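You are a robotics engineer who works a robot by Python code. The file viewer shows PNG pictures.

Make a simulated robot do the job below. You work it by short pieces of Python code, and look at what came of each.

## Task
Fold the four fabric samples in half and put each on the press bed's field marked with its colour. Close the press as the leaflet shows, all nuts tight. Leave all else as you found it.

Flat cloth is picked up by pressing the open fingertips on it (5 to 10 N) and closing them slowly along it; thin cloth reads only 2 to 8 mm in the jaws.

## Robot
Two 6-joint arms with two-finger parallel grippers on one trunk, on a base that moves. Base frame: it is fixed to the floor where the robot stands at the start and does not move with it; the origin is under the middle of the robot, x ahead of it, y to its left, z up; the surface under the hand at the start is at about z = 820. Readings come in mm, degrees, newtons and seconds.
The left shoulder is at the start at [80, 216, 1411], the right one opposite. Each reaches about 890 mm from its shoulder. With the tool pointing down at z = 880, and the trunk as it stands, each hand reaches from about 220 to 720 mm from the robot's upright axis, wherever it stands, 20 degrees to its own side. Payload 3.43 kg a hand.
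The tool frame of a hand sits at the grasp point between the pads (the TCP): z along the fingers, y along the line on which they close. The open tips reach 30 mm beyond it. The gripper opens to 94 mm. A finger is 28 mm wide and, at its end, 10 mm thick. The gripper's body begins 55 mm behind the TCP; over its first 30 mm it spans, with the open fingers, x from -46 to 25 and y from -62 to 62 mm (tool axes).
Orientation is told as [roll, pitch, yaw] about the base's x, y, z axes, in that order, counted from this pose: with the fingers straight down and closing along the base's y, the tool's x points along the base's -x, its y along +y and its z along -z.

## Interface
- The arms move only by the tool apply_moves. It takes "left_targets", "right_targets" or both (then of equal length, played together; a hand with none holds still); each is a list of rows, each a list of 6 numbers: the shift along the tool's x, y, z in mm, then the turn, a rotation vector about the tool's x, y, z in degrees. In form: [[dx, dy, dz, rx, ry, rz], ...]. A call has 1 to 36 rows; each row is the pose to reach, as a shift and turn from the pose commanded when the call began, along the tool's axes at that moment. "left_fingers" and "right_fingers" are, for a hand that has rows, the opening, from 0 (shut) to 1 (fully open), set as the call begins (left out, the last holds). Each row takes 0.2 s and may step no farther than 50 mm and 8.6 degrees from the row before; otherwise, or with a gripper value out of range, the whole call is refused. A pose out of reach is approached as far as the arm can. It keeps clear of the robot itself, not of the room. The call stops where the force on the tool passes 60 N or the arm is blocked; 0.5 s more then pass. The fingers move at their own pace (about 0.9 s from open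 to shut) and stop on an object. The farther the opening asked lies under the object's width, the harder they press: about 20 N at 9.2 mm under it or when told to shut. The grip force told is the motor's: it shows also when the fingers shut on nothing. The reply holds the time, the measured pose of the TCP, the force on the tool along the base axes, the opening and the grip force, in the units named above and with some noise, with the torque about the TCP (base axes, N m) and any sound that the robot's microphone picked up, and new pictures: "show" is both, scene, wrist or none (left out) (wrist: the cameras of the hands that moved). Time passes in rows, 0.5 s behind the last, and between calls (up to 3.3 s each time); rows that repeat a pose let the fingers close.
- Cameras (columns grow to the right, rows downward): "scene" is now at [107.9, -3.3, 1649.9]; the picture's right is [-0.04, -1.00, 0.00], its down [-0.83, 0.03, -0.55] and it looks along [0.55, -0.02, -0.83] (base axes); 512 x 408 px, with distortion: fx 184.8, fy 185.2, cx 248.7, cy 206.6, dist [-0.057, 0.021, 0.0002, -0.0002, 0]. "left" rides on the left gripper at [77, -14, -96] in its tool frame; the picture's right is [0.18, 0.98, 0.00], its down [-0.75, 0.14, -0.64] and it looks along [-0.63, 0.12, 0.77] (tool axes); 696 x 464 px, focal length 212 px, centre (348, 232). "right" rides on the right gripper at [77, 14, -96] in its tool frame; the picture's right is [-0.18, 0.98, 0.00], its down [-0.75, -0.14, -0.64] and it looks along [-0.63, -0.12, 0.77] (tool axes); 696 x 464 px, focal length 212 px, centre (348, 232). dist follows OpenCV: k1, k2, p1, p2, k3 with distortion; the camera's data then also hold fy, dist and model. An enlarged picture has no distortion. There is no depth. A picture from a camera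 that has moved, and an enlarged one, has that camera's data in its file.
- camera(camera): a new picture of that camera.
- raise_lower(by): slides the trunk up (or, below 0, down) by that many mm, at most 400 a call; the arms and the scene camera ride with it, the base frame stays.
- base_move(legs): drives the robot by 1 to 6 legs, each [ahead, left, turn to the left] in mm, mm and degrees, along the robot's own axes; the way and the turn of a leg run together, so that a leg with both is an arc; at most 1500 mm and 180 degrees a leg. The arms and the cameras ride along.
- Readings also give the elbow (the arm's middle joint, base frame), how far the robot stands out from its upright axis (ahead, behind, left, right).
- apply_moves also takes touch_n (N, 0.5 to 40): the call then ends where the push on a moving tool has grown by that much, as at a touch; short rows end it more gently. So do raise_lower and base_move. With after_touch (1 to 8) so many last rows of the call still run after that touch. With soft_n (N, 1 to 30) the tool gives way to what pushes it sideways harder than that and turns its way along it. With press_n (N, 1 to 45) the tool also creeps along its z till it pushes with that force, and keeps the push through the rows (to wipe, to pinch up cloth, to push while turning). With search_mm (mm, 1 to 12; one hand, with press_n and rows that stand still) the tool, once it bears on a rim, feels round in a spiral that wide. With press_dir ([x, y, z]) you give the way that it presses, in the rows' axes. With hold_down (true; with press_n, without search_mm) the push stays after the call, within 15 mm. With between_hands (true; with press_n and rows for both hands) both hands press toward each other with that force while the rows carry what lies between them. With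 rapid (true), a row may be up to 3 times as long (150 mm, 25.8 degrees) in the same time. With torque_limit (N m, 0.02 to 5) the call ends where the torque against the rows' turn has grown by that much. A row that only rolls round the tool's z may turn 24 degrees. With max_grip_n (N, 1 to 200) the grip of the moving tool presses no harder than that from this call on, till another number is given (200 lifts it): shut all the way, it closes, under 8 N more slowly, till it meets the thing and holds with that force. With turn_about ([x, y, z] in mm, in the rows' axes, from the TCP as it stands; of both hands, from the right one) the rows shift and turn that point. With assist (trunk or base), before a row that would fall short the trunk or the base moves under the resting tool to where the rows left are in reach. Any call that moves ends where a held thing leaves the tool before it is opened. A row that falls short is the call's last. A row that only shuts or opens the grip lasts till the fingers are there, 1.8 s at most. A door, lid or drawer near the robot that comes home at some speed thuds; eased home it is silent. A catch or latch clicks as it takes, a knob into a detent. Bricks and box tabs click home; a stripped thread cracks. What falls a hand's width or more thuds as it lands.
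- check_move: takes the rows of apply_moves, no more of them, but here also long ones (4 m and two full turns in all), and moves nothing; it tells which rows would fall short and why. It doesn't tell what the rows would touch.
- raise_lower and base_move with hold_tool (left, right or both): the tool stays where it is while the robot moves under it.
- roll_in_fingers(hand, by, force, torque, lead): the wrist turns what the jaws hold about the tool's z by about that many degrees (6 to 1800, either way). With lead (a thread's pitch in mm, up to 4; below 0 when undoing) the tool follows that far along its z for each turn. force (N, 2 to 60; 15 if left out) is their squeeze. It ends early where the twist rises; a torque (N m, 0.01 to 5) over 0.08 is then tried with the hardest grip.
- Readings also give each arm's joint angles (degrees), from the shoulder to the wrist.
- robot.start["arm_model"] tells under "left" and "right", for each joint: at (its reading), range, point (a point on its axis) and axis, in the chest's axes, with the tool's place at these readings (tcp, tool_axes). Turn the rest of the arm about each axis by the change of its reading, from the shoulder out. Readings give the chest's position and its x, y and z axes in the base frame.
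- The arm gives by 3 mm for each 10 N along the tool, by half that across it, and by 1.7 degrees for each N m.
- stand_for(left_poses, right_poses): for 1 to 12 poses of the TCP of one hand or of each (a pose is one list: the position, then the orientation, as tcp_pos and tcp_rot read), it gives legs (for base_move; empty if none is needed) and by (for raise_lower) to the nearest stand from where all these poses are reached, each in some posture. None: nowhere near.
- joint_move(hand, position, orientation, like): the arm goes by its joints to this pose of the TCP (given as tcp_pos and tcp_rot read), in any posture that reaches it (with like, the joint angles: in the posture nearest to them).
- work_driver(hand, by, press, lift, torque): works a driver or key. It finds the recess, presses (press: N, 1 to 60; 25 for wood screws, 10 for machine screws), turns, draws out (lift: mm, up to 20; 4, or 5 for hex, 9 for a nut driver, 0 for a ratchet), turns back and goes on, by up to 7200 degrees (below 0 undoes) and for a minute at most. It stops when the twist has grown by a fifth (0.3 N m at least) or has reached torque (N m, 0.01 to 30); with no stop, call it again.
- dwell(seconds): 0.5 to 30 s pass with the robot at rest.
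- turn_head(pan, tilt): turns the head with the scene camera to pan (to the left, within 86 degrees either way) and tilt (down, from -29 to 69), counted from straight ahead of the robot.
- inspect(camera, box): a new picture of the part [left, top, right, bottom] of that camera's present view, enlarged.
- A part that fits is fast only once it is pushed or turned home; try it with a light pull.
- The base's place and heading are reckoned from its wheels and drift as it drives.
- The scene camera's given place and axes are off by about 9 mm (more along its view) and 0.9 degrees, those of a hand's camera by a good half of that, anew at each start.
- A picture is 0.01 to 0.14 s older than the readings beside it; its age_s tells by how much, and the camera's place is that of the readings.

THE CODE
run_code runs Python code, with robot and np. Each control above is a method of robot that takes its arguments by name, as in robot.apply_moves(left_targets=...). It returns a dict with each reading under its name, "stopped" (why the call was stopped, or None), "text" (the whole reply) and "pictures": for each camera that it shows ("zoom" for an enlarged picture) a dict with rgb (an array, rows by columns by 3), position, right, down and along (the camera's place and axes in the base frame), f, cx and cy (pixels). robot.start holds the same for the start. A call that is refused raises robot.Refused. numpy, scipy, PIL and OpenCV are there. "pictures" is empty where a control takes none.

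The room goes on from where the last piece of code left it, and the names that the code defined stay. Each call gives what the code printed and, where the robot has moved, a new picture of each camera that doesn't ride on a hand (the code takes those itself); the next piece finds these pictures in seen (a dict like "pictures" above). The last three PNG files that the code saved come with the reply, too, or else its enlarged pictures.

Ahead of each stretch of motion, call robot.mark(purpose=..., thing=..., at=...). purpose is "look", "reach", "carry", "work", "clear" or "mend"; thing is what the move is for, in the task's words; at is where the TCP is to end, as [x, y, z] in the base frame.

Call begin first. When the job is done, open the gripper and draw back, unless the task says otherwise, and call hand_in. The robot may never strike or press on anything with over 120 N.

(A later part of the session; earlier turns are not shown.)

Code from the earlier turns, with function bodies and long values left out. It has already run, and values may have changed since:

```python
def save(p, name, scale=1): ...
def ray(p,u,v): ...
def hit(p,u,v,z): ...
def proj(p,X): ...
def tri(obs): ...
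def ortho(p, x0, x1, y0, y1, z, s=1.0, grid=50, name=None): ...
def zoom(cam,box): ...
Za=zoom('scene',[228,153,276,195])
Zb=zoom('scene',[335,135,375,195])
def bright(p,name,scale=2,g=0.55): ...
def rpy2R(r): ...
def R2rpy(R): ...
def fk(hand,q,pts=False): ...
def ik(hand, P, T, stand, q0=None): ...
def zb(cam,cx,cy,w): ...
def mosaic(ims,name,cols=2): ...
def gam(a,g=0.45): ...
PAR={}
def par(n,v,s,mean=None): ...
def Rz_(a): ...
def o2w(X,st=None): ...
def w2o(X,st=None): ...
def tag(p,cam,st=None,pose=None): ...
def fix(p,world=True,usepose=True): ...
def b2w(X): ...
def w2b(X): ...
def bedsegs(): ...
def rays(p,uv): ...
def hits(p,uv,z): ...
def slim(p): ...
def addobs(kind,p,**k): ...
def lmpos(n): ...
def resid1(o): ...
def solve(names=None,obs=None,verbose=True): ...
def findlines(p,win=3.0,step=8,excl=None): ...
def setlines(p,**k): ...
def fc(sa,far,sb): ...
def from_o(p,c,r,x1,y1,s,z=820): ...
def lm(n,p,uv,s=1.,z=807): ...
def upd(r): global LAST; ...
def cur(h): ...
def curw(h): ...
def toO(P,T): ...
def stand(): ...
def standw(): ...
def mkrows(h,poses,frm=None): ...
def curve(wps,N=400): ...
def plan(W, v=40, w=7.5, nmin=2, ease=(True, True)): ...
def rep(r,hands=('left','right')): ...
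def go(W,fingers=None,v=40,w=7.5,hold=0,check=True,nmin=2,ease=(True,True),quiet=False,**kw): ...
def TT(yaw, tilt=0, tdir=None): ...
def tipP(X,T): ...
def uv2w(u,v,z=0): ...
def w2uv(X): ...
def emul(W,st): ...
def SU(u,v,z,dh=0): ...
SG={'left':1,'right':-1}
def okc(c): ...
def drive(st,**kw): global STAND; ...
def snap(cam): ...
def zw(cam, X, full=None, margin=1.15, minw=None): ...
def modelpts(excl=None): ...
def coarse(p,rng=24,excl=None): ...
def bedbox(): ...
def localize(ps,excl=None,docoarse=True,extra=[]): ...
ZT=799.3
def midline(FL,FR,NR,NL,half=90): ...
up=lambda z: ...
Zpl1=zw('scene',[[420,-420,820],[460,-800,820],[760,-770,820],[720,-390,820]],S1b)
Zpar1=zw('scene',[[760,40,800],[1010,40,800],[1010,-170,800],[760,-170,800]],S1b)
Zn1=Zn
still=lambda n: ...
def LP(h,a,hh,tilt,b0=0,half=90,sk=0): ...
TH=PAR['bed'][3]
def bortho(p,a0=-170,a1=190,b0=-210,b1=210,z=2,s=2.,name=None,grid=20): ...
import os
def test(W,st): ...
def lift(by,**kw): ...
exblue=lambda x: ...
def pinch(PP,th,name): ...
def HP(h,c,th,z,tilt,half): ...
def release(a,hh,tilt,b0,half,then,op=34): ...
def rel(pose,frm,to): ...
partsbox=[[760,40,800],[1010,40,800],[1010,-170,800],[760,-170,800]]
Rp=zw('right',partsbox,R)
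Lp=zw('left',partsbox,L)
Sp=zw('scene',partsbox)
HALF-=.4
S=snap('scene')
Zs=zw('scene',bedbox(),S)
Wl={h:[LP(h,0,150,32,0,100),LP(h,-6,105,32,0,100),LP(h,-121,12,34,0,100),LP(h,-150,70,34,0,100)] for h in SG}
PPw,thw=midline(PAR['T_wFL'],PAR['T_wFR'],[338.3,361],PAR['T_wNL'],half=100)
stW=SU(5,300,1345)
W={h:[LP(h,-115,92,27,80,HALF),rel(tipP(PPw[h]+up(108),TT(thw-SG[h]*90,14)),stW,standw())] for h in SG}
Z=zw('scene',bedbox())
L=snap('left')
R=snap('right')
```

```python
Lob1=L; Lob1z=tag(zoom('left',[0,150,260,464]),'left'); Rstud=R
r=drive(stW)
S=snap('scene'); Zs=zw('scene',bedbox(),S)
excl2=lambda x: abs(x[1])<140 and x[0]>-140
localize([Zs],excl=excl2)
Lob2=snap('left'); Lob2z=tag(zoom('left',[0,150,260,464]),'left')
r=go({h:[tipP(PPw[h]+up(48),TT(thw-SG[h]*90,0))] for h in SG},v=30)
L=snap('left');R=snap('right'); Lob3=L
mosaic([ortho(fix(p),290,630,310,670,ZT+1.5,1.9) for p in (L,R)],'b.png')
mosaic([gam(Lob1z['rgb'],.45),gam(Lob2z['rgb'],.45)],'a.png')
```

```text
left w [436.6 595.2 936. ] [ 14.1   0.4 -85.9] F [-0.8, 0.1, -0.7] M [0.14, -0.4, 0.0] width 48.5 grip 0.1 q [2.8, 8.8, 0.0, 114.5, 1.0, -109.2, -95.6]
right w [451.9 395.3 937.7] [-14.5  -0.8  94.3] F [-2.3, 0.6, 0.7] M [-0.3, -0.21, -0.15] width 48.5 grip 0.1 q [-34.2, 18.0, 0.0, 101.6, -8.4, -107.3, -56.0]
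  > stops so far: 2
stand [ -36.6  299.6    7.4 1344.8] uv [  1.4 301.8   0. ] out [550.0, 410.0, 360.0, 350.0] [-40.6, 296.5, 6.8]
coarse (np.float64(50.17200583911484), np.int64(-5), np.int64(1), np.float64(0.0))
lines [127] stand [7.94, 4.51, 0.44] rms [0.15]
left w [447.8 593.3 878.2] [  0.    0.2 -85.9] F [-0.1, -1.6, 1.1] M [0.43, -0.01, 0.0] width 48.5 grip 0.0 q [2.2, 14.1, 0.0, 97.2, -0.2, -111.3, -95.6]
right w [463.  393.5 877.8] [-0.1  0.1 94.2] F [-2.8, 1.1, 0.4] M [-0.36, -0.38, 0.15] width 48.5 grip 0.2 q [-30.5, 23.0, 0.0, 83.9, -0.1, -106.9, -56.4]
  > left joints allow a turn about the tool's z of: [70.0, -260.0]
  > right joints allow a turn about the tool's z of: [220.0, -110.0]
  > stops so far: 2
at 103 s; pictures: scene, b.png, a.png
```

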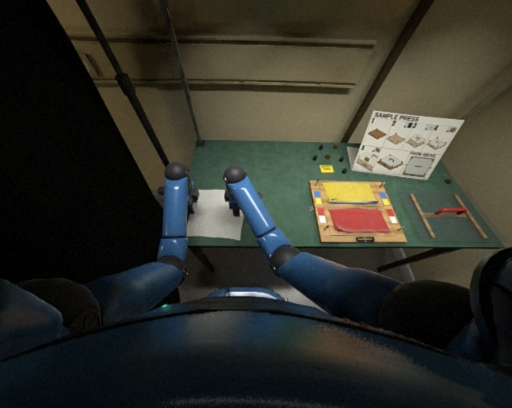

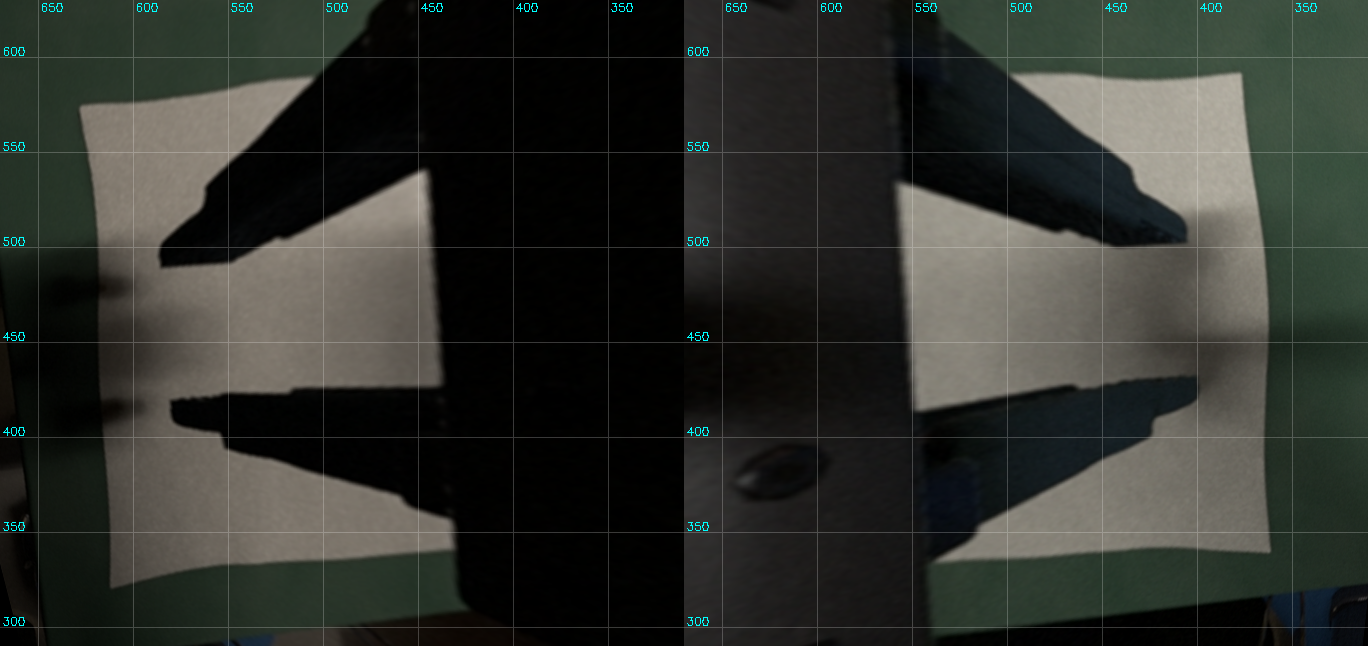

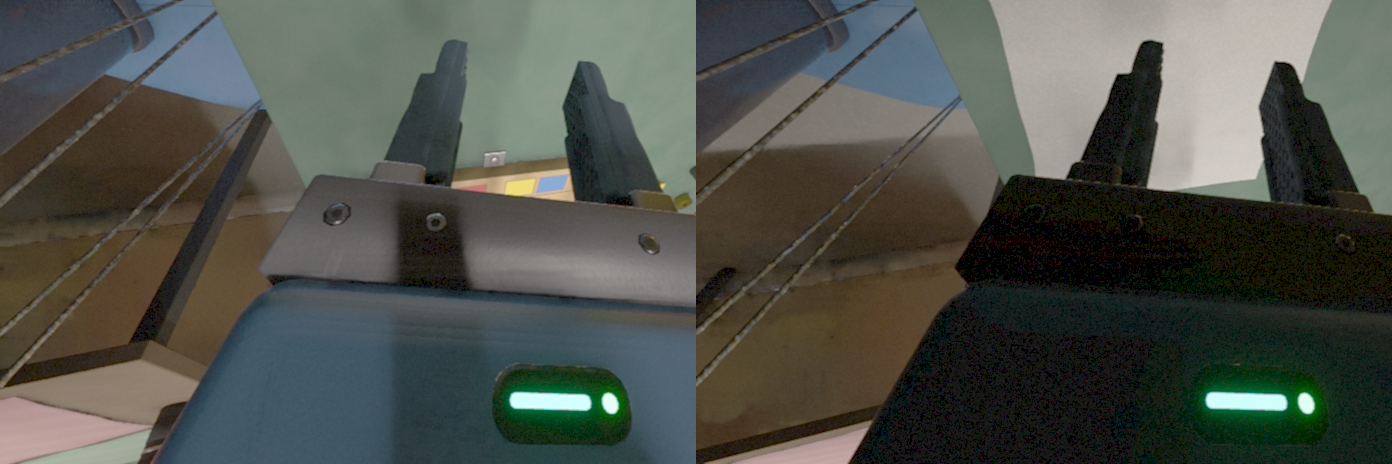

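```python
PP,th=midline([574.7,627.9],[592.1,376.3],[338.9,361],[320,612.1],half=101)
for h in PP: PP[h]+=[1.0,-2.5,0]
r=pinch(PP,th,'white')
L=snap('left');R=snap('right')
mosaic([gam(L['rgb'],.6),gam(R['rgb'],.6)],'a.png')
cc=(PP['left']+PP['right'])/2
Z=zw('scene',[cc+[130,130,0],cc+[-130,130,0],cc+[130,-130,0],cc+[-130,-130,0]]); save(Z,'b.png',1.4)
```

```text
left w [450.2 591.8 831.5] [  0.2   0.3 -85.9] F [-1.2, -1.1, 7.5] M [0.28, 0.12, 0.08] width 48.5 grip 0.1 q [2.0, 13.1, 0.0, 89.9, -0.3, -102.9, -95.3]
right w [464.2 390.5 831. ] [-0.1 -0.4 94.2] F [-1.0, 1.7, 7.0] M [-0.41, -0.09, 0.1] width 48.5 grip 0.0 q [-30.0, 22.1, 0.0, 76.8, 0.3, -98.7, -56.8]
  > left joints allow a turn about the tool's z of: [70.0, -260.0]
  > right joints allow a turn about the tool's z of: [220.0, -110.0]
  > stops so far: 2
left w [451.4 591.8 833. ] [  0.5  -0.2 -85.9] F [2.5, 0.6, 7.1] M [-0.01, 0.0, 0.01] width 6.0 grip 3.6 q [2.2, 13.1, 0.0, 90.2, 0.3, -102.9, -95.4]
right w [463.9 391.2 831. ] [ 0.   0.  94.2] F [-1.8, 1.5, 5.8] M [-0.56, -0.25, -0.01] width 3.2 grip 3.3 q [-30.2, 22.2, 0.0, 76.7, 0.1, -98.9, -56.6]
  > left joints allow a turn about the tool's z of: [70.0, -260.0]
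  > right joints allow a turn about the tool's z of: [220.0, -110.0]
  > stops so far: 2
at 111 s; pictures: scene, a.png, b.png
```

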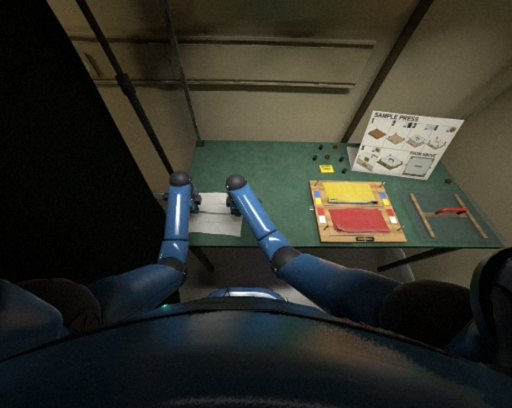

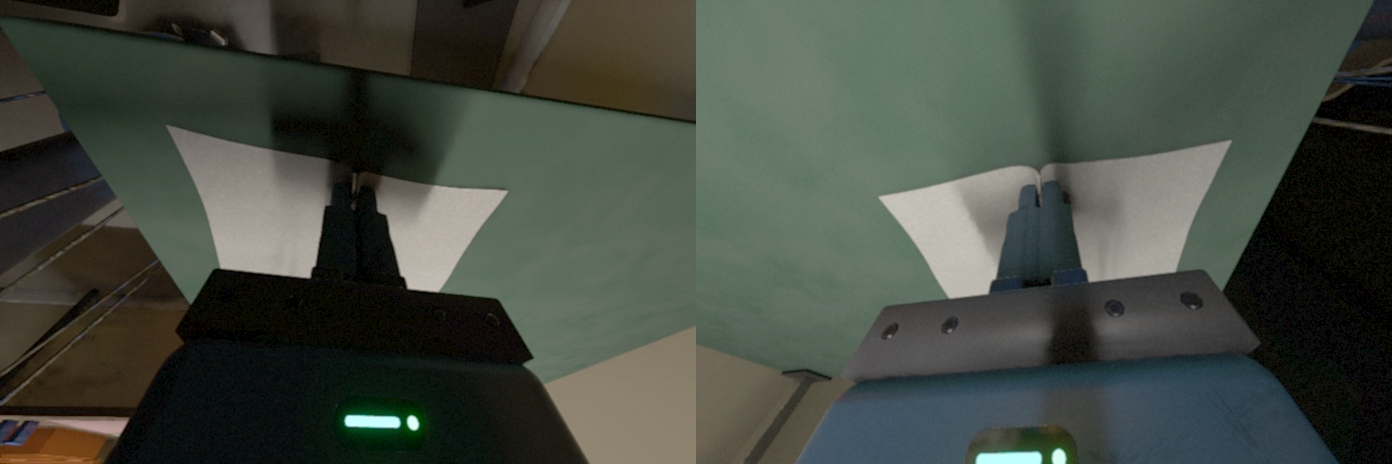

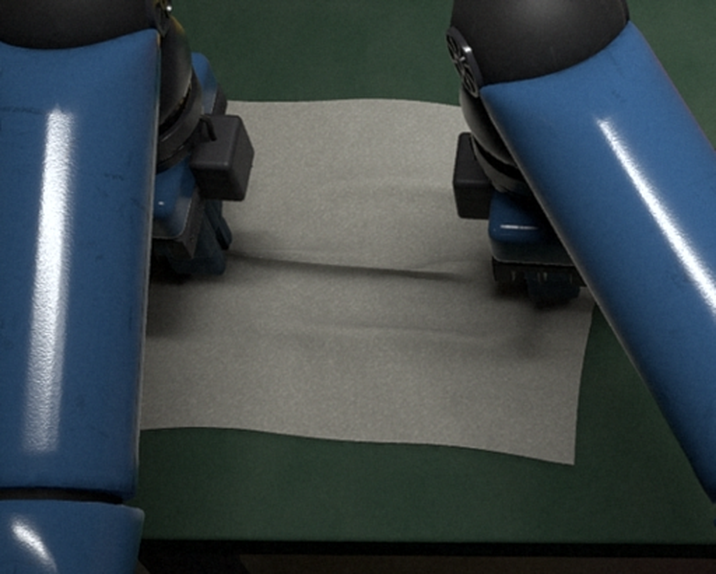

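```python
for h,p,uvs in (('left',L,[(167,124),(508,190)]),('right',R,[(878-696,197),(1232-696,140)])):
    P,T=curw(h); print(h,[ (T.T@(hit(fix(p),u,v,ZT+1.5)-P)) for u,v in uvs])
HALF=np.linalg.norm((curw('left')[0]-curw('right')[0])[:2])/2; print('half',HALF); HALF-=.4
robot.mark(purpose='work',thing='white fabric sample: lift so that it folds in half',at=list(map(float,w2o(PP['left']+up(160)))))
stN=SU(8,-75,1345)
W={h:[HP(h,cc,th,55,2,HALF),HP(h,cc,th,125,17,HALF),HP(h,cc+uv2w(25,-80),TH,188,31,HALF),rel(LP(h,0,180,32,0,HALF),stN,standw())] for h in SG}
r=go(W,v=28)
L=snap('left');R=snap('right')
mosaic([gam(L['rgb'],.6),gam(R['rgb'],.6)],'a.png')
c2=(curw('left')[0]+curw('right')[0])/2
Z=zw('scene',[c2+[0,170,-160],c2+[0,-170,-160],c2+[0,170,20],c2+[0,-170,20]]); bright(Z,'b.png',1.6,.7)
```

```text
left [array([  30.9, -109.1,   31.1]), array([ 26.8, 105.7,  33. ])]
right [array([  23.7, -106.1,   30.2]), array([ 19.4, 110.6,  30.2])]
half 100.49788554989595
left w [ 493.9  309.9 1019.3] [ 31.4   0.  -82.8] F [0.1, -1.5, 0.5] M [0.13, -0.18, 0.09] width 3.2 grip 20.0 q [-38.7, 20.7, 0.0, 109.2, -19.6, -103.6, -60.5]
right w [ 518.5  110.2 1021.3] [-31.6   0.   97.2] F [-1.9, 2.7, -0.6] M [-0.25, -0.22, -0.24] width 2.7 grip 3.7 q [6.6, 8.5, 0.0, 127.9, 3.4, -104.9, -94.6]
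  > left joints allow a turn about the tool's z of: [110.0, -230.0]
  > right joints allow a turn about the tool's z of: [260.0, -70.0]
  > stops so far: 2
at 116 s; pictures: scene, a.png, b.png
```

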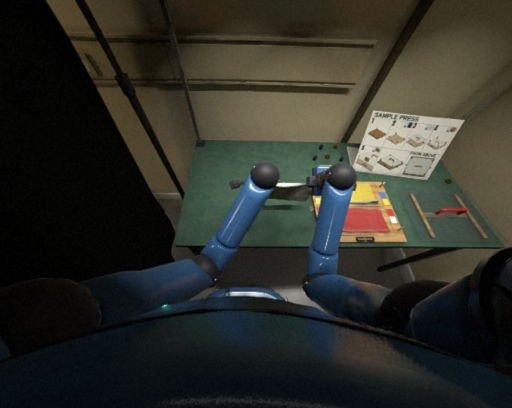

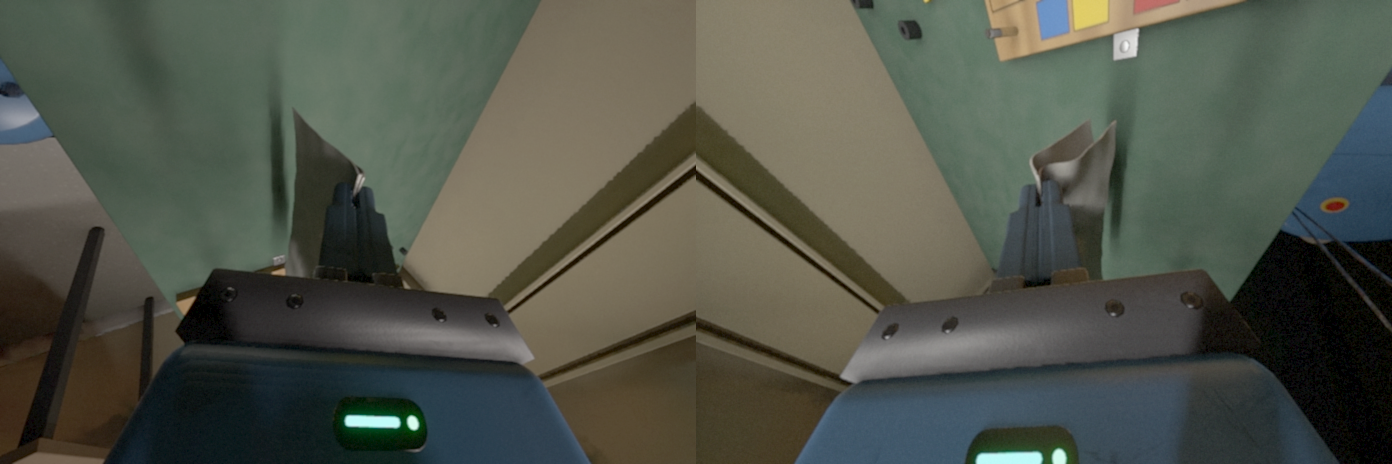

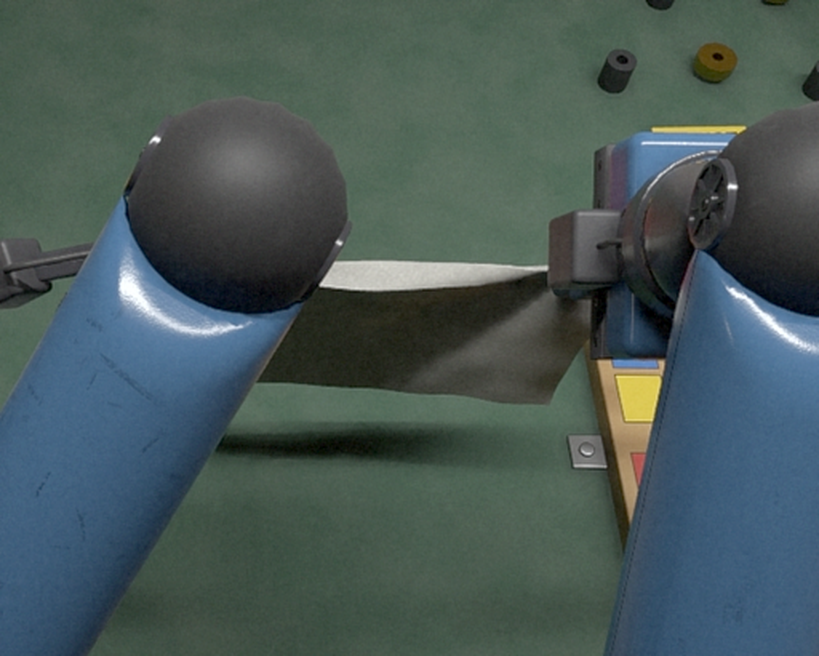

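```python
Lob4=L
robot.mark(purpose='carry',thing='white fabric sample to the RED + WHITE field',at=list(map(float,w2o(LP('left',-120,16,34,0,100)[0]))))
r=drive(stN)
S=snap('scene'); Zs=zw('scene',bedbox(),S); L=snap('left');R=snap('right')
localize([Zs,L,R],excl=excl2)
print([w2b(curw(h)[0]+30*curw(h)[1][:,2]) for h in SG])
W={h:[LP(h,1,130,32,-1,HALF)] for h in SG}
r=go(W,v=25)
L=snap('left');R=snap('right')
mosaic([gam(L['rgb'],.7),gam(R['rgb'],.7)],'a.png')
Z=zw('scene',bedbox()); bortho(Z,name='b.png',z=0)
```

```text
left w [ 542.3  -70.8 1018.8] [ 31.4   0.1 -83.1] F [0.0, -0.4, 0.4] M [0.19, -0.22, 0.0] width 3.2 grip 20.0 q [-38.7, 20.7, 0.0, 109.2, -19.6, -103.6, -60.5]
right w [ 565.8 -270.4 1020.8] [-32.1  -0.4  96.8] F [-1.5, 2.1, -0.1] M [-0.5, -0.1, -0.05] width 2.7 grip 3.3 q [6.8, 8.2, 0.0, 128.0, 3.9, -104.3, -94.4]
  > stops so far: 2
stand [  17.2  -81.8    7.  1344.8] uv [  6.7 -83.4   0. ] out [550.0, 410.0, 350.0, 360.0] [8.8, -79.0, 6.7]
coarse (np.float64(29.827628958867873), np.int64(0), np.int64(-3), np.float64(0.0))
lines [70, 81, 66] stand [7.25, 6.53, 0.5] rms [0.16, 0.27, 0.28]
[array([ -2.5,  91.3, 173.5]), array([  -3.8, -109.6,  175.7])]
left w [544.  -59.6 975.1] [ 31.7   0.1 -83. ] F [1.2, -0.2, 0.3] M [0.06, -0.14, 0.32] width 3.2 grip 20.2 q [-37.7, 16.8, 0.0, 106.0, -18.9, -96.4, -59.0]
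right w [ 568.8 -258.7  975.8] [-31.9   0.1  97.4] F [-1.5, 1.8, 1.1] M [-0.29, -0.24, -0.15] width 2.7 grip 3.3 q [5.2, 4.4, 0.0, 123.1, 2.8, -95.6, -94.5]
  > left joints allow a turn about the tool's z of: [110.0, -230.0]
  > right joints allow a turn about the tool's z of: [260.0, -70.0]
  > stops so far: 2
at 120 s; pictures: scene, a.png, b.png
```

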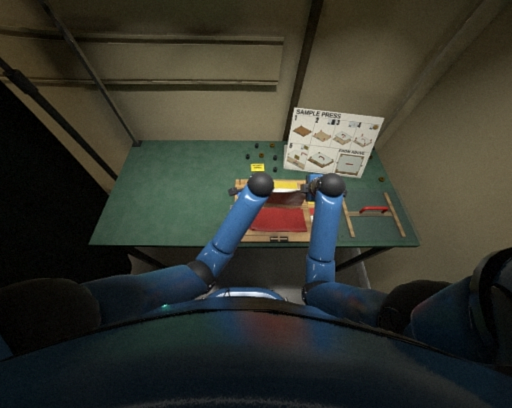

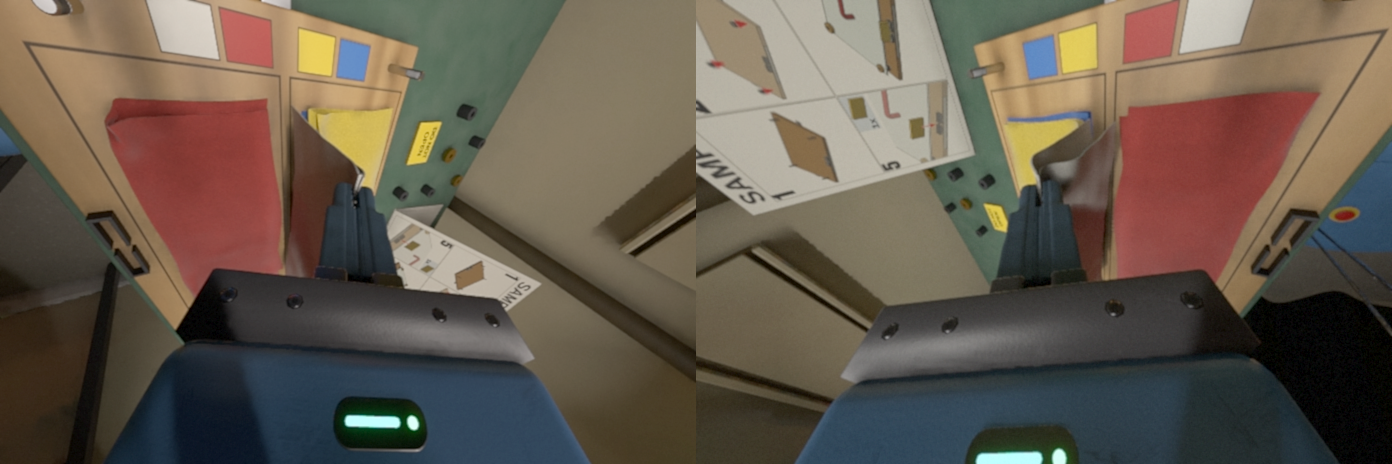

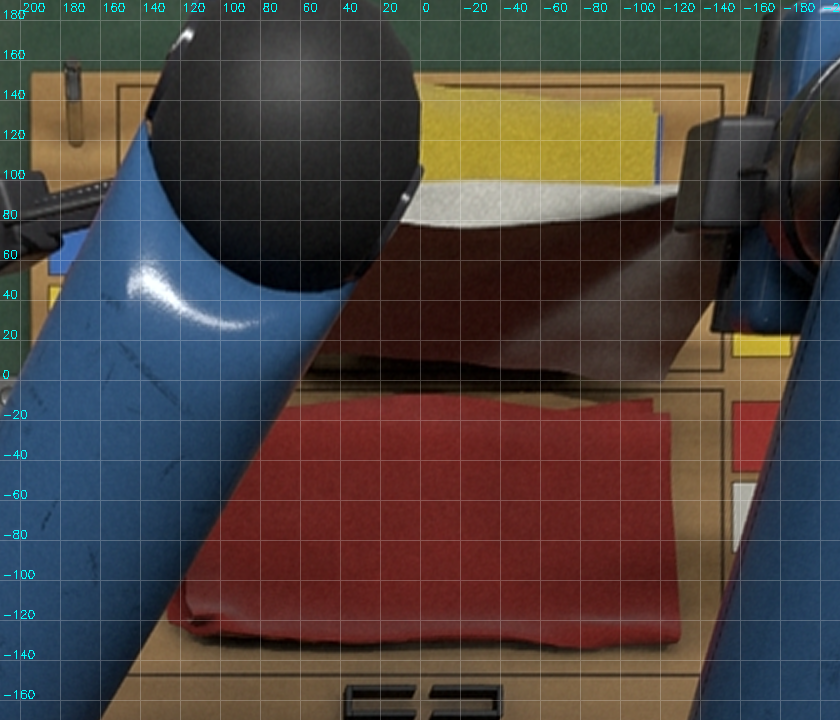

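```python
W={h:[LP(h,-3,109,32,-1,HALF),LP(h,-29,89,32,-1,HALF),LP(h,-76,50,33,-1,HALF),LP(h,-120,17,34,-1,HALF)] for h in SG}
r=go(W,v=16)
L=snap('left');R=snap('right')
mosaic([gam(L['rgb'],.7),gam(R['rgb'],.7)],'a.png')
Z=zw('scene',bedbox()); bortho(Z,name='b.png',z=6)
mosaic([bortho(L,-170,30,-20,200,z=6,s=3),bortho(R,-170,30,-200,20,z=6,s=3)],'c.png')
```

```text
left w [423.4 -77.  860.8] [ 34.3  -0.3 -82.5] F [-0.2, -1.3, -0.1] M [0.36, -0.35, 0.31] width 3.2 grip 19.8 q [-51.6, -2.7, 0.0, 108.2, -26.3, -83.3, -40.0]
right w [ 448.3 -274.1  861.8] [-33.9   0.1  96.9] F [-2.1, 1.6, 1.4] M [-0.31, -0.16, 0.01] width 2.7 grip 3.9 q [8.2, -22.6, 0.0, 125.7, 4.7, -69.5, -98.3]
  > left joints allow a turn about the tool's z of: [130.0, -210.0]
  > right joints allow a turn about the tool's z of: [270.0, -70.0]
  > stops so far: 2
at 123 s; pictures: scene, a.png, b.png, c.png
```

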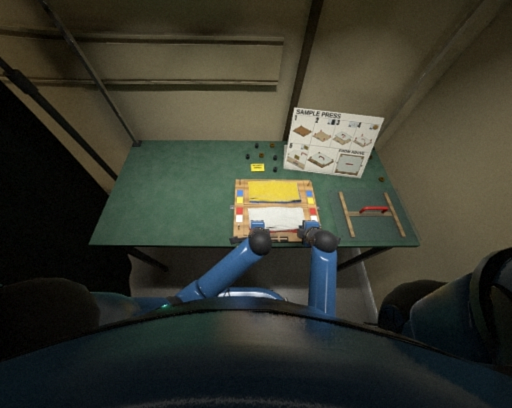

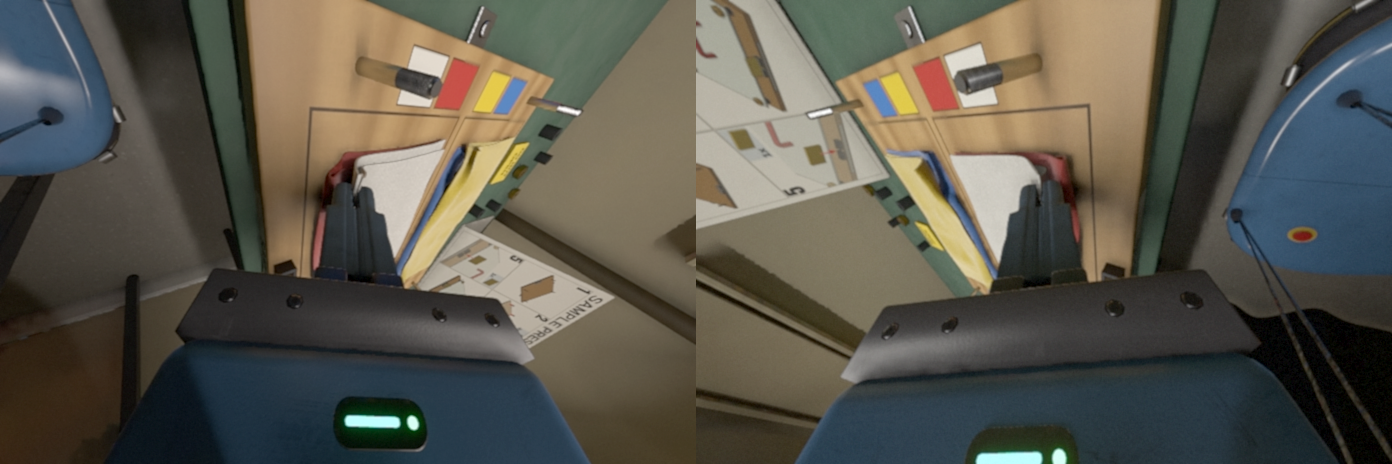

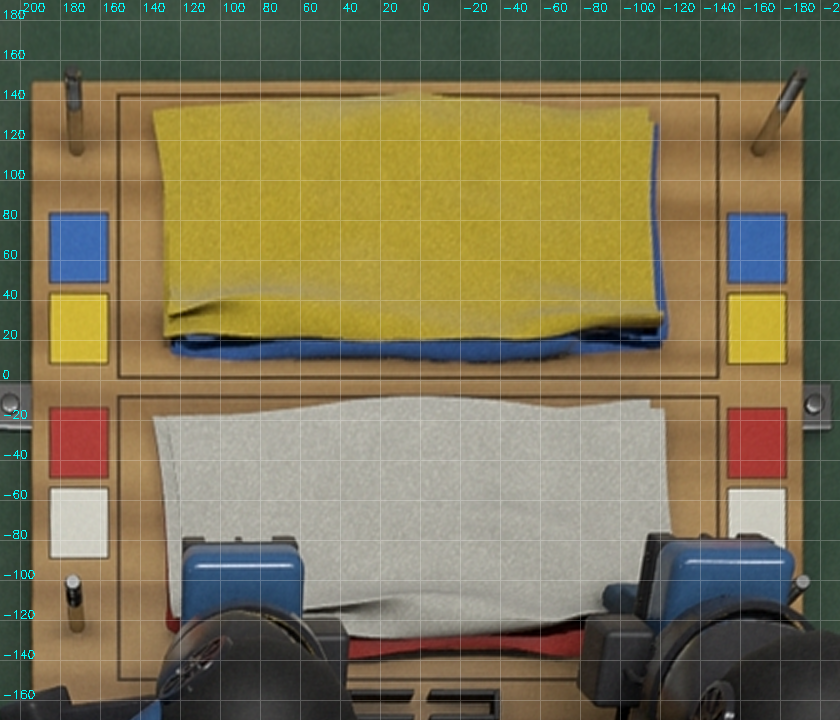

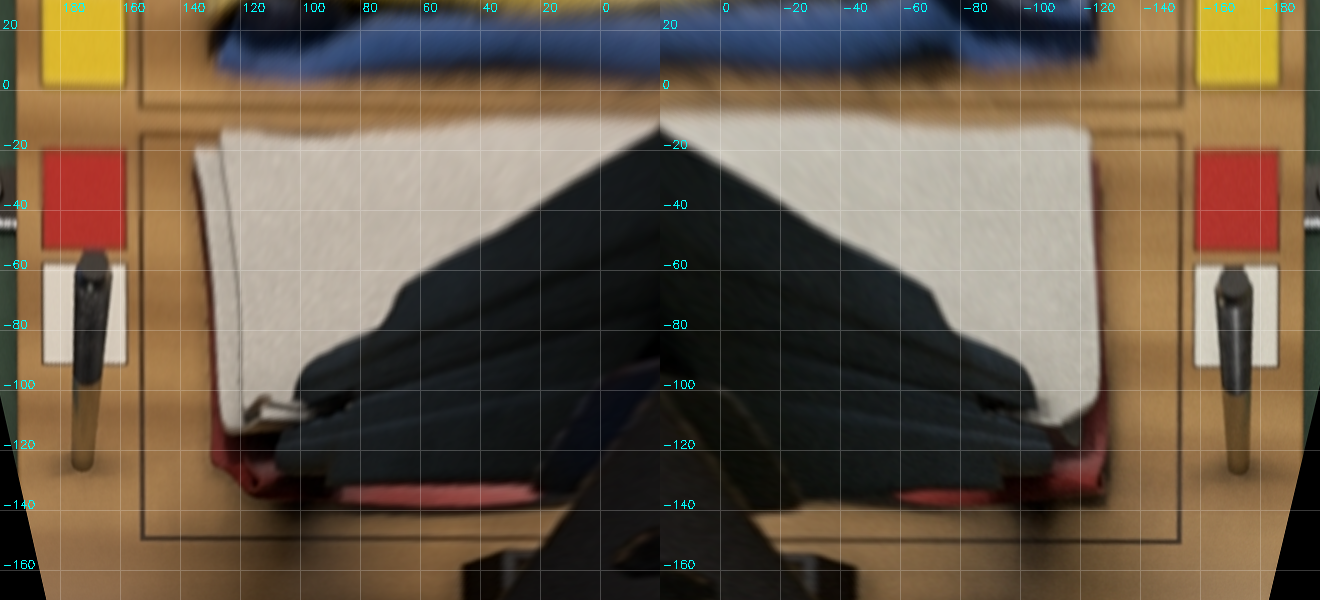

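```python
Lc,Rc=L,R
Ls1=zw('left',b2w([[-122,173,0],[-122,173,60]]),L,margin=1.5); Rs1=zw('right',b2w([[-122,-173,0],[-122,-173,60]]),R,margin=1.5)
Ls2=zw('left',b2w([[118,173,0],[118,173,60]]),L,margin=1.5); Rs2=zw('right',b2w([[118,-173,0],[118,-173,60]]),R,margin=1.5)
mosaic([p['rgb'] for p in (Ls1,Rs1,Ls2,Rs2)],'a.png')
robot.mark(purpose='clear',thing='white fabric sample',at=list(map(float,w2o(LP('left',-150,75,34,-1,HALF)[0]))))
r=release(-120,17,34,-1,HALF,None); rep(r)
S=snap('scene'); Z=zw('scene',bedbox(),S); bortho(Z,name='b.png',z=6); Zbed2=Z; S7=S
L=snap('left');R=snap('right')
mosaic([gam(L['rgb'],.7),gam(R['rgb'],.7)],'c.png')
```

```text
left w [393.3 -80.2 919.1] [ 34.2   0.2 -83.1] F [0.4, -0.3, 1.2] M [0.11, -0.08, 0.17] width 34.2 grip 0.0 q [-55.8, -3.1, 0.0, 119.5, -27.9, -94.9, -42.1]
right w [ 418.8 -278.7  919.3] [-33.9   0.1  97.4] F [-1.5, 0.4, -1.0] M [-0.39, -0.28, -0.08] width 33.8 grip 0.1 q [10.1, -25.8, 0.0, 138.3, 5.8, -79.0, -99.8]
  > left joints allow a turn about the tool's z of: [130.0, -210.0]
  > right joints allow a turn about the tool's z of: [270.0, -70.0]
  > stops so far: 2
at 125 s; pictures: scene, a.png, b.png, c.png
```

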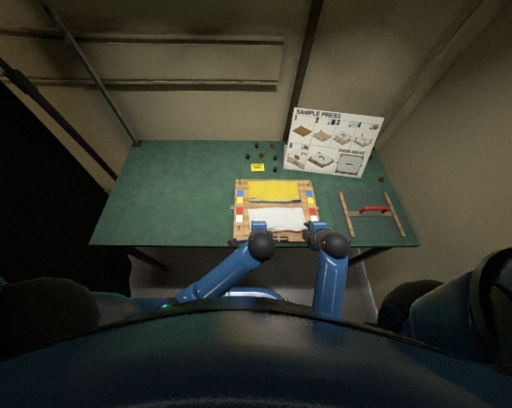

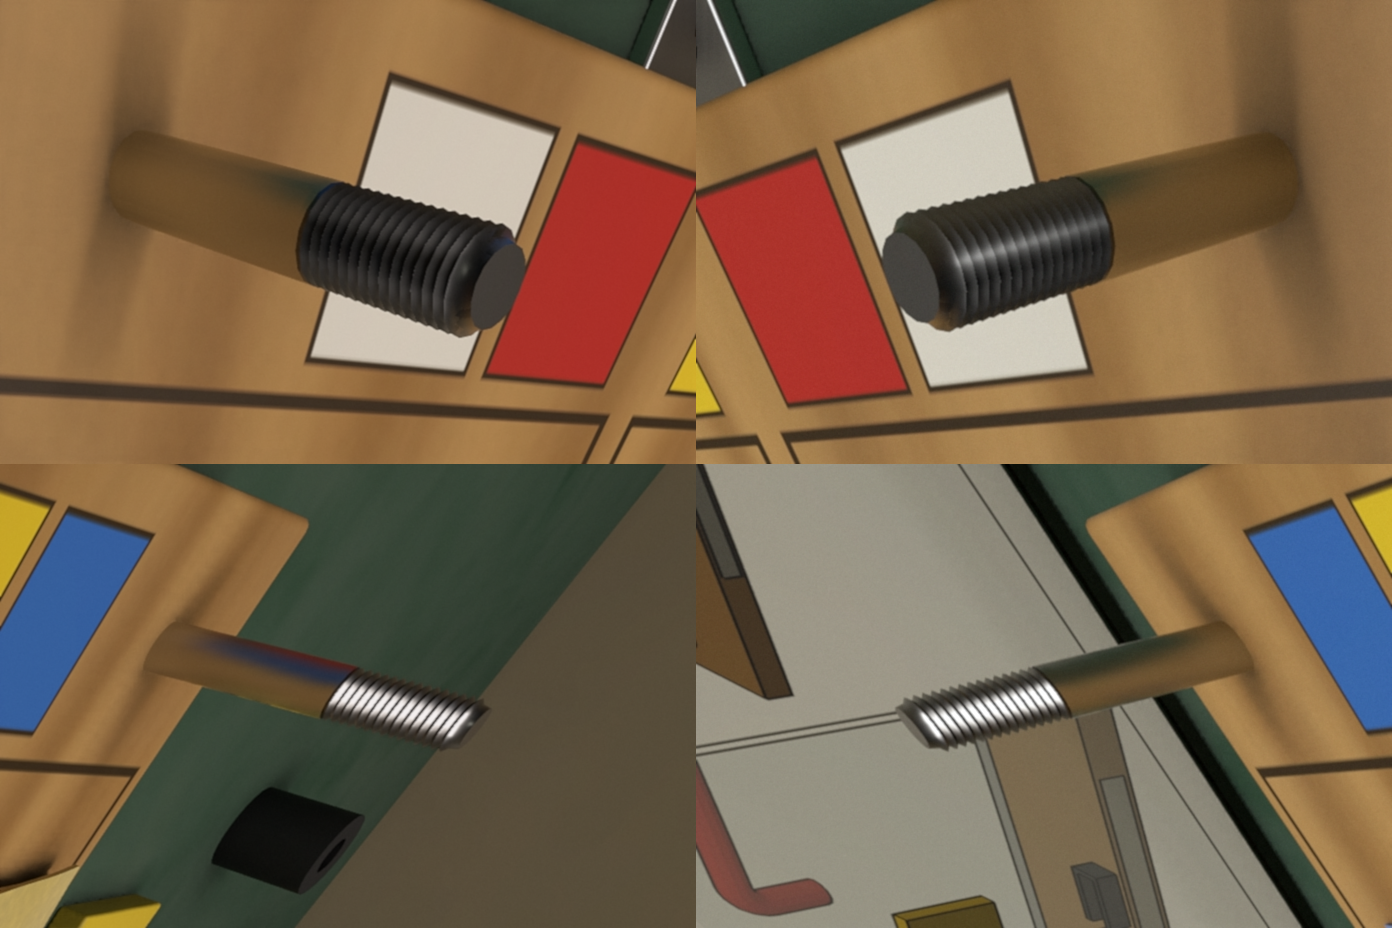

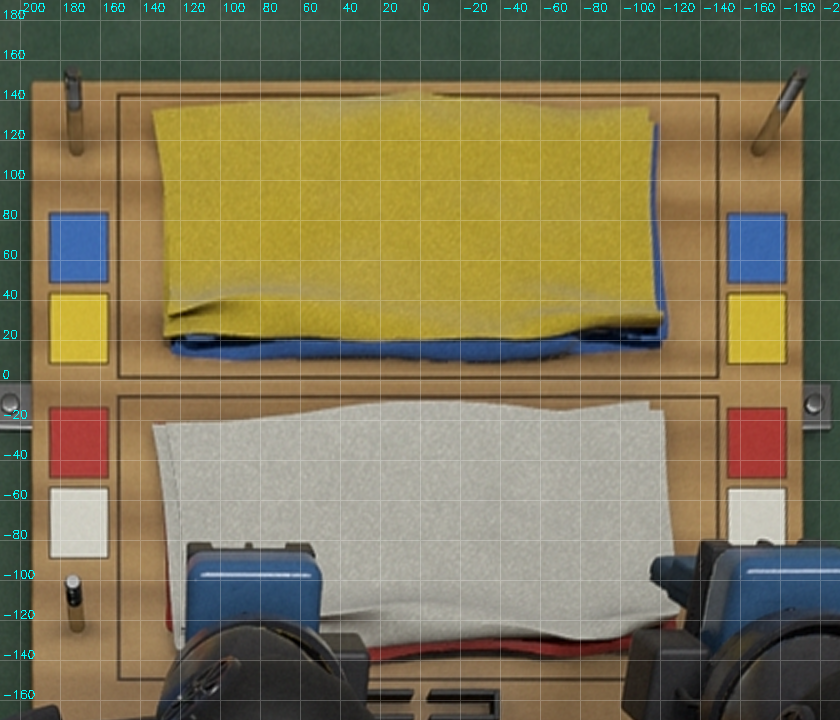

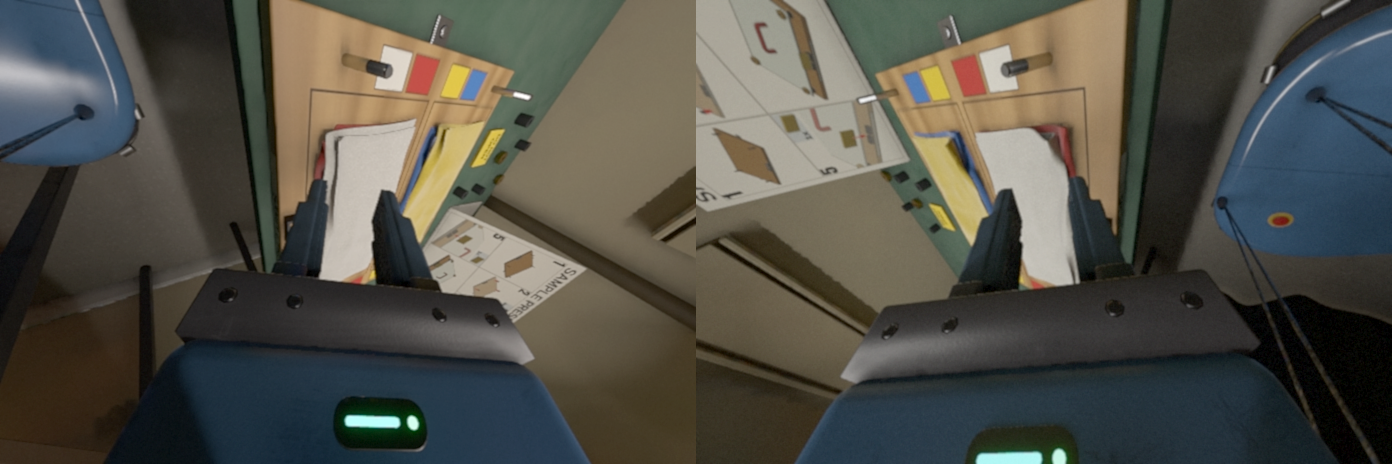

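```python
L7,R7=L,R
for n,p,uv,z in [('leg1',Lob4,(97,229),0),('leg2',Lob4,(149,298),0),('leg2',L7,(145,267),0),('tableg',L7,(235,223),0),('leg2',Lc,(133,276),0),('baseL',L7,(130,150),100),('baseanch',L7,(82,112),300),('baseanchR',R7,(1317-696,94),300),('baseanchR2',R7,(1222-696,203),300)]:
    print(n,w2uv(hit(fix(p),*uv,z)))
X,e=tri([(fix(L7),82,112),(fix(R7),1317-696,94)]); print('anchor',w2uv(X),e,w2uv([*standw()[:2],0]))
q=fix(Lob4); 
for uv in [(35,440),(97,229),(70,455),(0,447)]:
    d=ray(q,*uv); t=(-500-w2uv(q['position'])[1])/w2uv(d)[1]; print(uv,w2uv(q['position']+t*d))
q=fix(Lob1z)
for uv in [(150,343),(262,113),(200,380),(0,383),(215,420)]:
    d=ray(q,*uv); t=(-500-w2uv(q['position'])[1])/w2uv(d)[1]; print(uv,w2uv(q['position']+t*d))
Sp2=zw('scene',partsbox,S7)
mosaic([gam(p['rgb'],.7) for p in (Rp,Lp,Sp,Sp2)],'a.png')
Zpl2=zw('scene',[[420,-420,820],[460,-800,820],[760,-770,820],[720,-390,820]],S7)
Zn2=zw('scene',[[1060,-700,800],[780,-760,800],[800,-560,800]],S7)
mosaic([gam(p['rgb'],.7) for p in (Zpl1,Zpl2,Zn1,Zn2)],'b.png')
```

```text
leg1 [  14.8 -433.3    0. ]
leg2 [  12.7 -967.2    0. ]
leg2 [  10.1 -971.     0. ]
tableg [ 418.9 -828.4    0. ]
leg2 [  13.2 -969.2    0. ]
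baseL [ 169.8 -390.2  100. ]
baseanch [ 158.6 -234.2  300. ]
baseanchR [ 161.  -249.6  300. ]
baseanchR2 [233.   17.2 300. ]
anchor [ 152.7 -242.5  268.6] [1.0873195282227361, 1.0873195282227859] [  6.5 -80.9   0. ]
(35, 440) [ -20.6 -500.   722.2]
(97, 229) [ -24.9 -500.   -96.3]
(70, 455) [  47.5 -500.   791.6]
(0, 447) [ -76.3 -500.   702.8]
(150, 343) [ -23.3 -500.   731.9]
(262, 113) [ -39.2 -500.    87.4]
(200, 380) [  78.9 -500.   807.9]
(0, 383) [-204.3 -500.   747.5]
(215, 420) [ 122.1 -500.   868.6]
at 125 s; pictures: a.png, b.png
```

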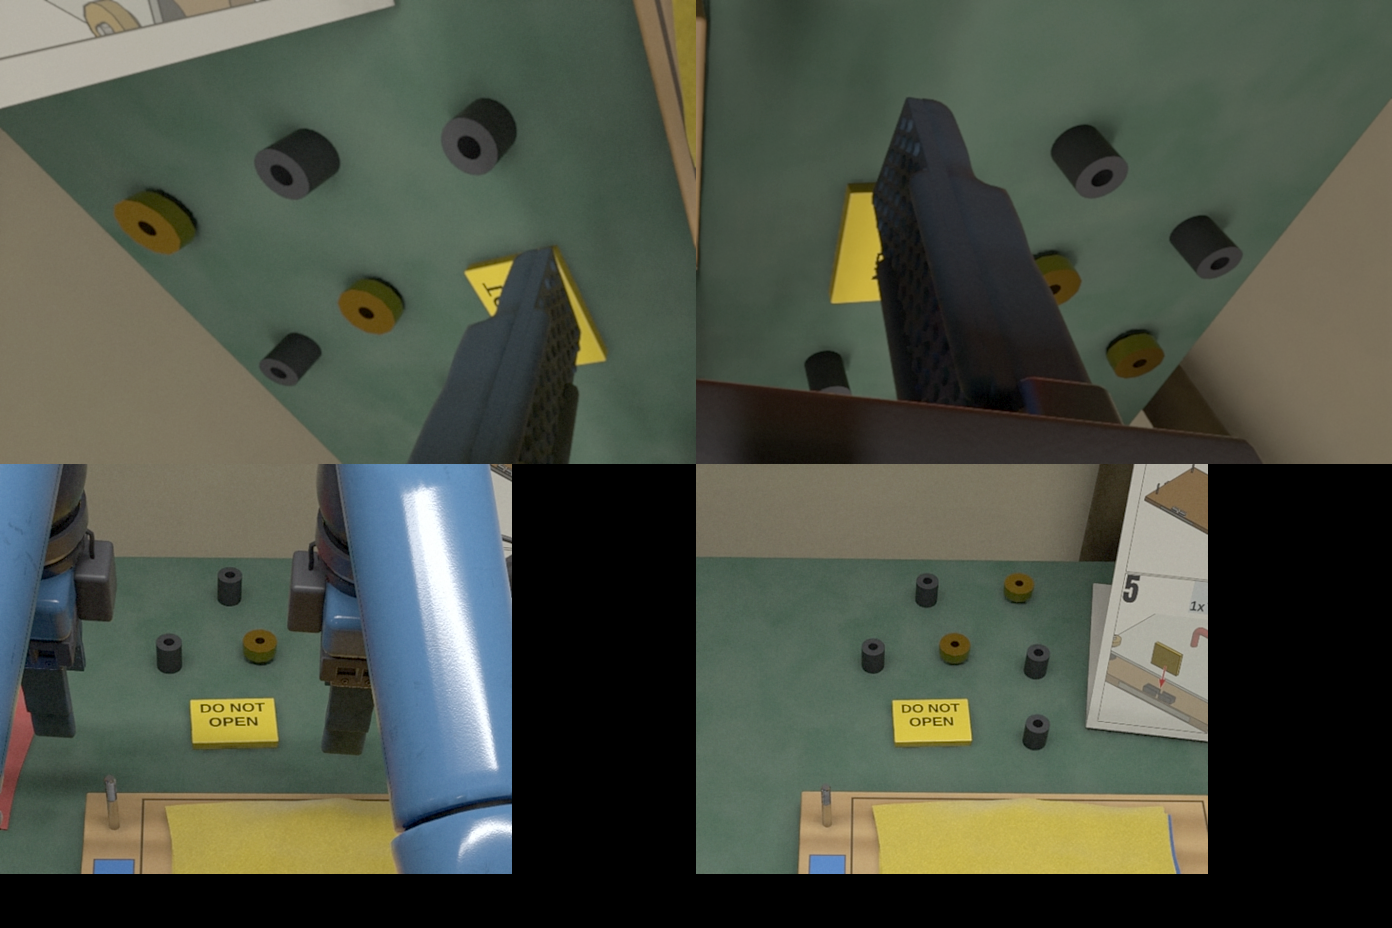

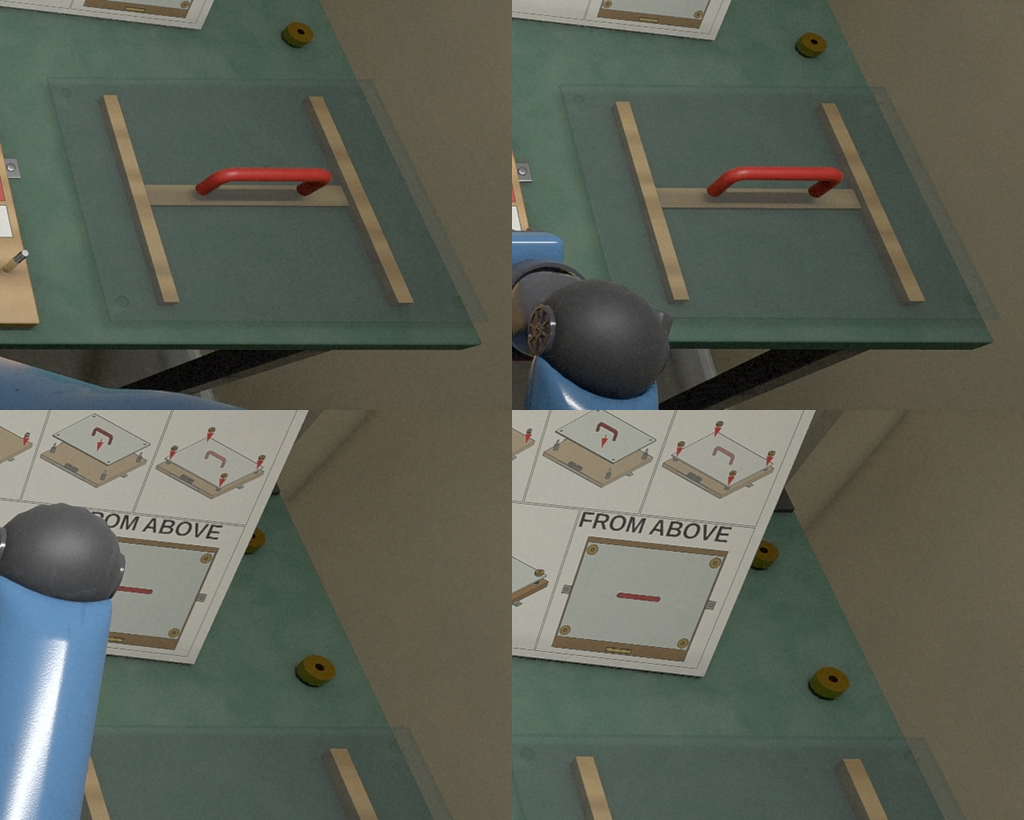

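```python
def T3(name,obs):
    X,e=tri([(fix(p),u,v) for p,u,v in obs]); print(name,'w',X,'uv',w2uv(X),'b',w2b(X),'err',np.array(e)); return X
PT={}
PT['s_NR']=T3('spacer NR',[(Rp,468,146),(Sp2,1037-696,723-464),(Zpar1,340,263),(Za,675/1.8,535/1.8)])
PT['s_MR']=T3('spacer MR',[(Rp,281,177),(Sp2,1037-696,653-464),(Zpar1,338,190),(Za,642/1.8,342/1.8)])
PT['s_F']=T3('spacer F',[(Rp,280,372),(Lp,1219-696,263),(Sp,230,575-464),(Sp2,927-696,582-464),(Za,310/1.8,182/1.8)])
PT['s_L']=T3('spacer L',[(Lp,1102-696,177),(Sp,169,641-464),(Sp2,873-696,648-464),(Za,196/1.8,381/1.8)])
PT['nA']=T3('nut A',[(Rp,147,228),(Lp,1137-696,362),(Sp2,1019-696,583-464),(Za,554/1.8,158/1.8)])
PT['nB']=T3('nut B',[(Rp,366,313),(Lp,1056-696,288),(Sp,260,641-464),(Sp2,955-696,644-464),(Za,413/1.8,345/1.8)])
zt=PT['nA'][2]
for n,p,u,v in [('n3',Zb,497/1.8,558/1.8),('n3',Zn1,319,666-410),('n3',Zn2,833-512,679-410),('n4',Zb,334/1.8,334/1.8),('n4',Zn2,767-512,550-410),('n4',Zn1,253,536-410)]:
    X=hit(fix(p),u,v,zt); print(n,X,w2uv(X)); PT[n]=X
PT['n4']=hit(fix(Zn2),767-512,550-410,zt)
for n,p,u,v in [('leafletBR',Zn2,705-512,676-410),('leafletBR',Zn1,194,663-410),('leafletBL',Sp2,1087-696,727-464),('leafletBackL',Sp2,1092-696,585-464),('poleplate',Zn2,792-512,510-410)]:
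    X=hit(fix(p),u,v,800); print(n,X,w2uv(X))
import json
print(open('pics/009_left.json').read()[:600]); print(sorted(os.listdir('pics'))[60:130:2])
bright(Lob1,'a.png',1.7,.45); bright(Lob3,'b.png',1.7,.35)
```

```text
spacer NR w [ 803.2 -142.5  819.6] uv [ 778.8 -242.5  819.6] b [232.  -14.6  -0.1] err [0.5 0.7 0.1 0.1]
spacer MR w [ 890.1 -137.8  820.1] uv [ 865.7 -248.8  820.1] b [318.9 -20.9   0.5] err [1.  0.5 0.6 0.8]
spacer F w [969.3 -25.4 821.1] uv [ 958.4 -147.2  821.1] b [411.6  80.6   1.4] err [0.1 0.6 0.3 0.8 0.1]
spacer L w [874.9  15.9 820.9] uv [870.  -94.4 820.9] b [323.2 133.4   1.3] err [0.5 1.1 1.2 0.3]
nut A w [ 989.9 -115.5  811.7] uv [ 967.4 -239.2  811.7] b [420.6 -11.4  -8. ] err [1.  0.9 0.3 0.7]
nut B w [899.5 -59.4 811.2] uv [ 884.9 -172.2  811.2] b [338.1  55.6  -8.5] err [0.7 1.2 0.3 0.7 0.7]
n3 [ 822.4 -723.4  811.7] [ 724.8 -821.2  811.7]
n3 [ 823.7 -723.4  811.7] [ 726.1 -821.3  811.7]
n3 [ 822.3 -723.4  811.7] [ 724.7 -821.2  811.7]
n4 [ 983.2 -693.8  811.7] [ 888.  -812.1  811.7]
n4 [ 984.8 -696.4  811.7] [ 889.3 -814.9  811.7]
n4 [ 983.2 -694.9  811.7] [ 887.9 -813.2  811.7]
leafletBR [ 819.9 -612.4  800. ] [ 736.3 -710.8  800. ]
leafletBR [ 819.8 -611.4  800. ] [ 736.3 -709.8  800. ]
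leafletBL [ 823.3 -190.1  800. ] [ 792.8 -292.3  800. ]
leafletBackL [1011.3 -189.3  800. ] [ 979.4 -315.1  800. ]
poleplate [1061.8 -744.8  800. ] [ 959.6 -872.6  800. ]
{"position": [469.3, 112.0, 1070.8], "right": [-0.1845, 0.9828, -0.0], "down": [0.7534, 0.1415, 0.6423], "along": [0.6312, 0.1185, -0.7666], "f": 211.5, "cx": 348.0, "cy": 232.0, "age_s": 0.03}
['037_scene.json', '039_scene.json', '040_scene.json', '041_scene.json', '042_scene.json', '043_zoom.json', '044_left.json', '045_right.json', '046_zoom.json', '047_zoom.json', '050_left.json', '051_right.json', '052_scene.json', '053_scene.json', '054_zoom.json', '055_zoom.json', '056_zoom.json', '057_zoom.json', '061_scene.json', '063_left.json', '064_right.json', '065_scene.json', '066_zoom.json', '067_scene.json', '070_left.json', '071_right.json', '072_scene.json', '073_zoom.json', '074_scene.json', '077_left.json', '078_right.json', '079_scene.json', '080_zoom.json', '081_scene.json', '084_left.json']
at 125 s; pictures: a.png, b.png
```

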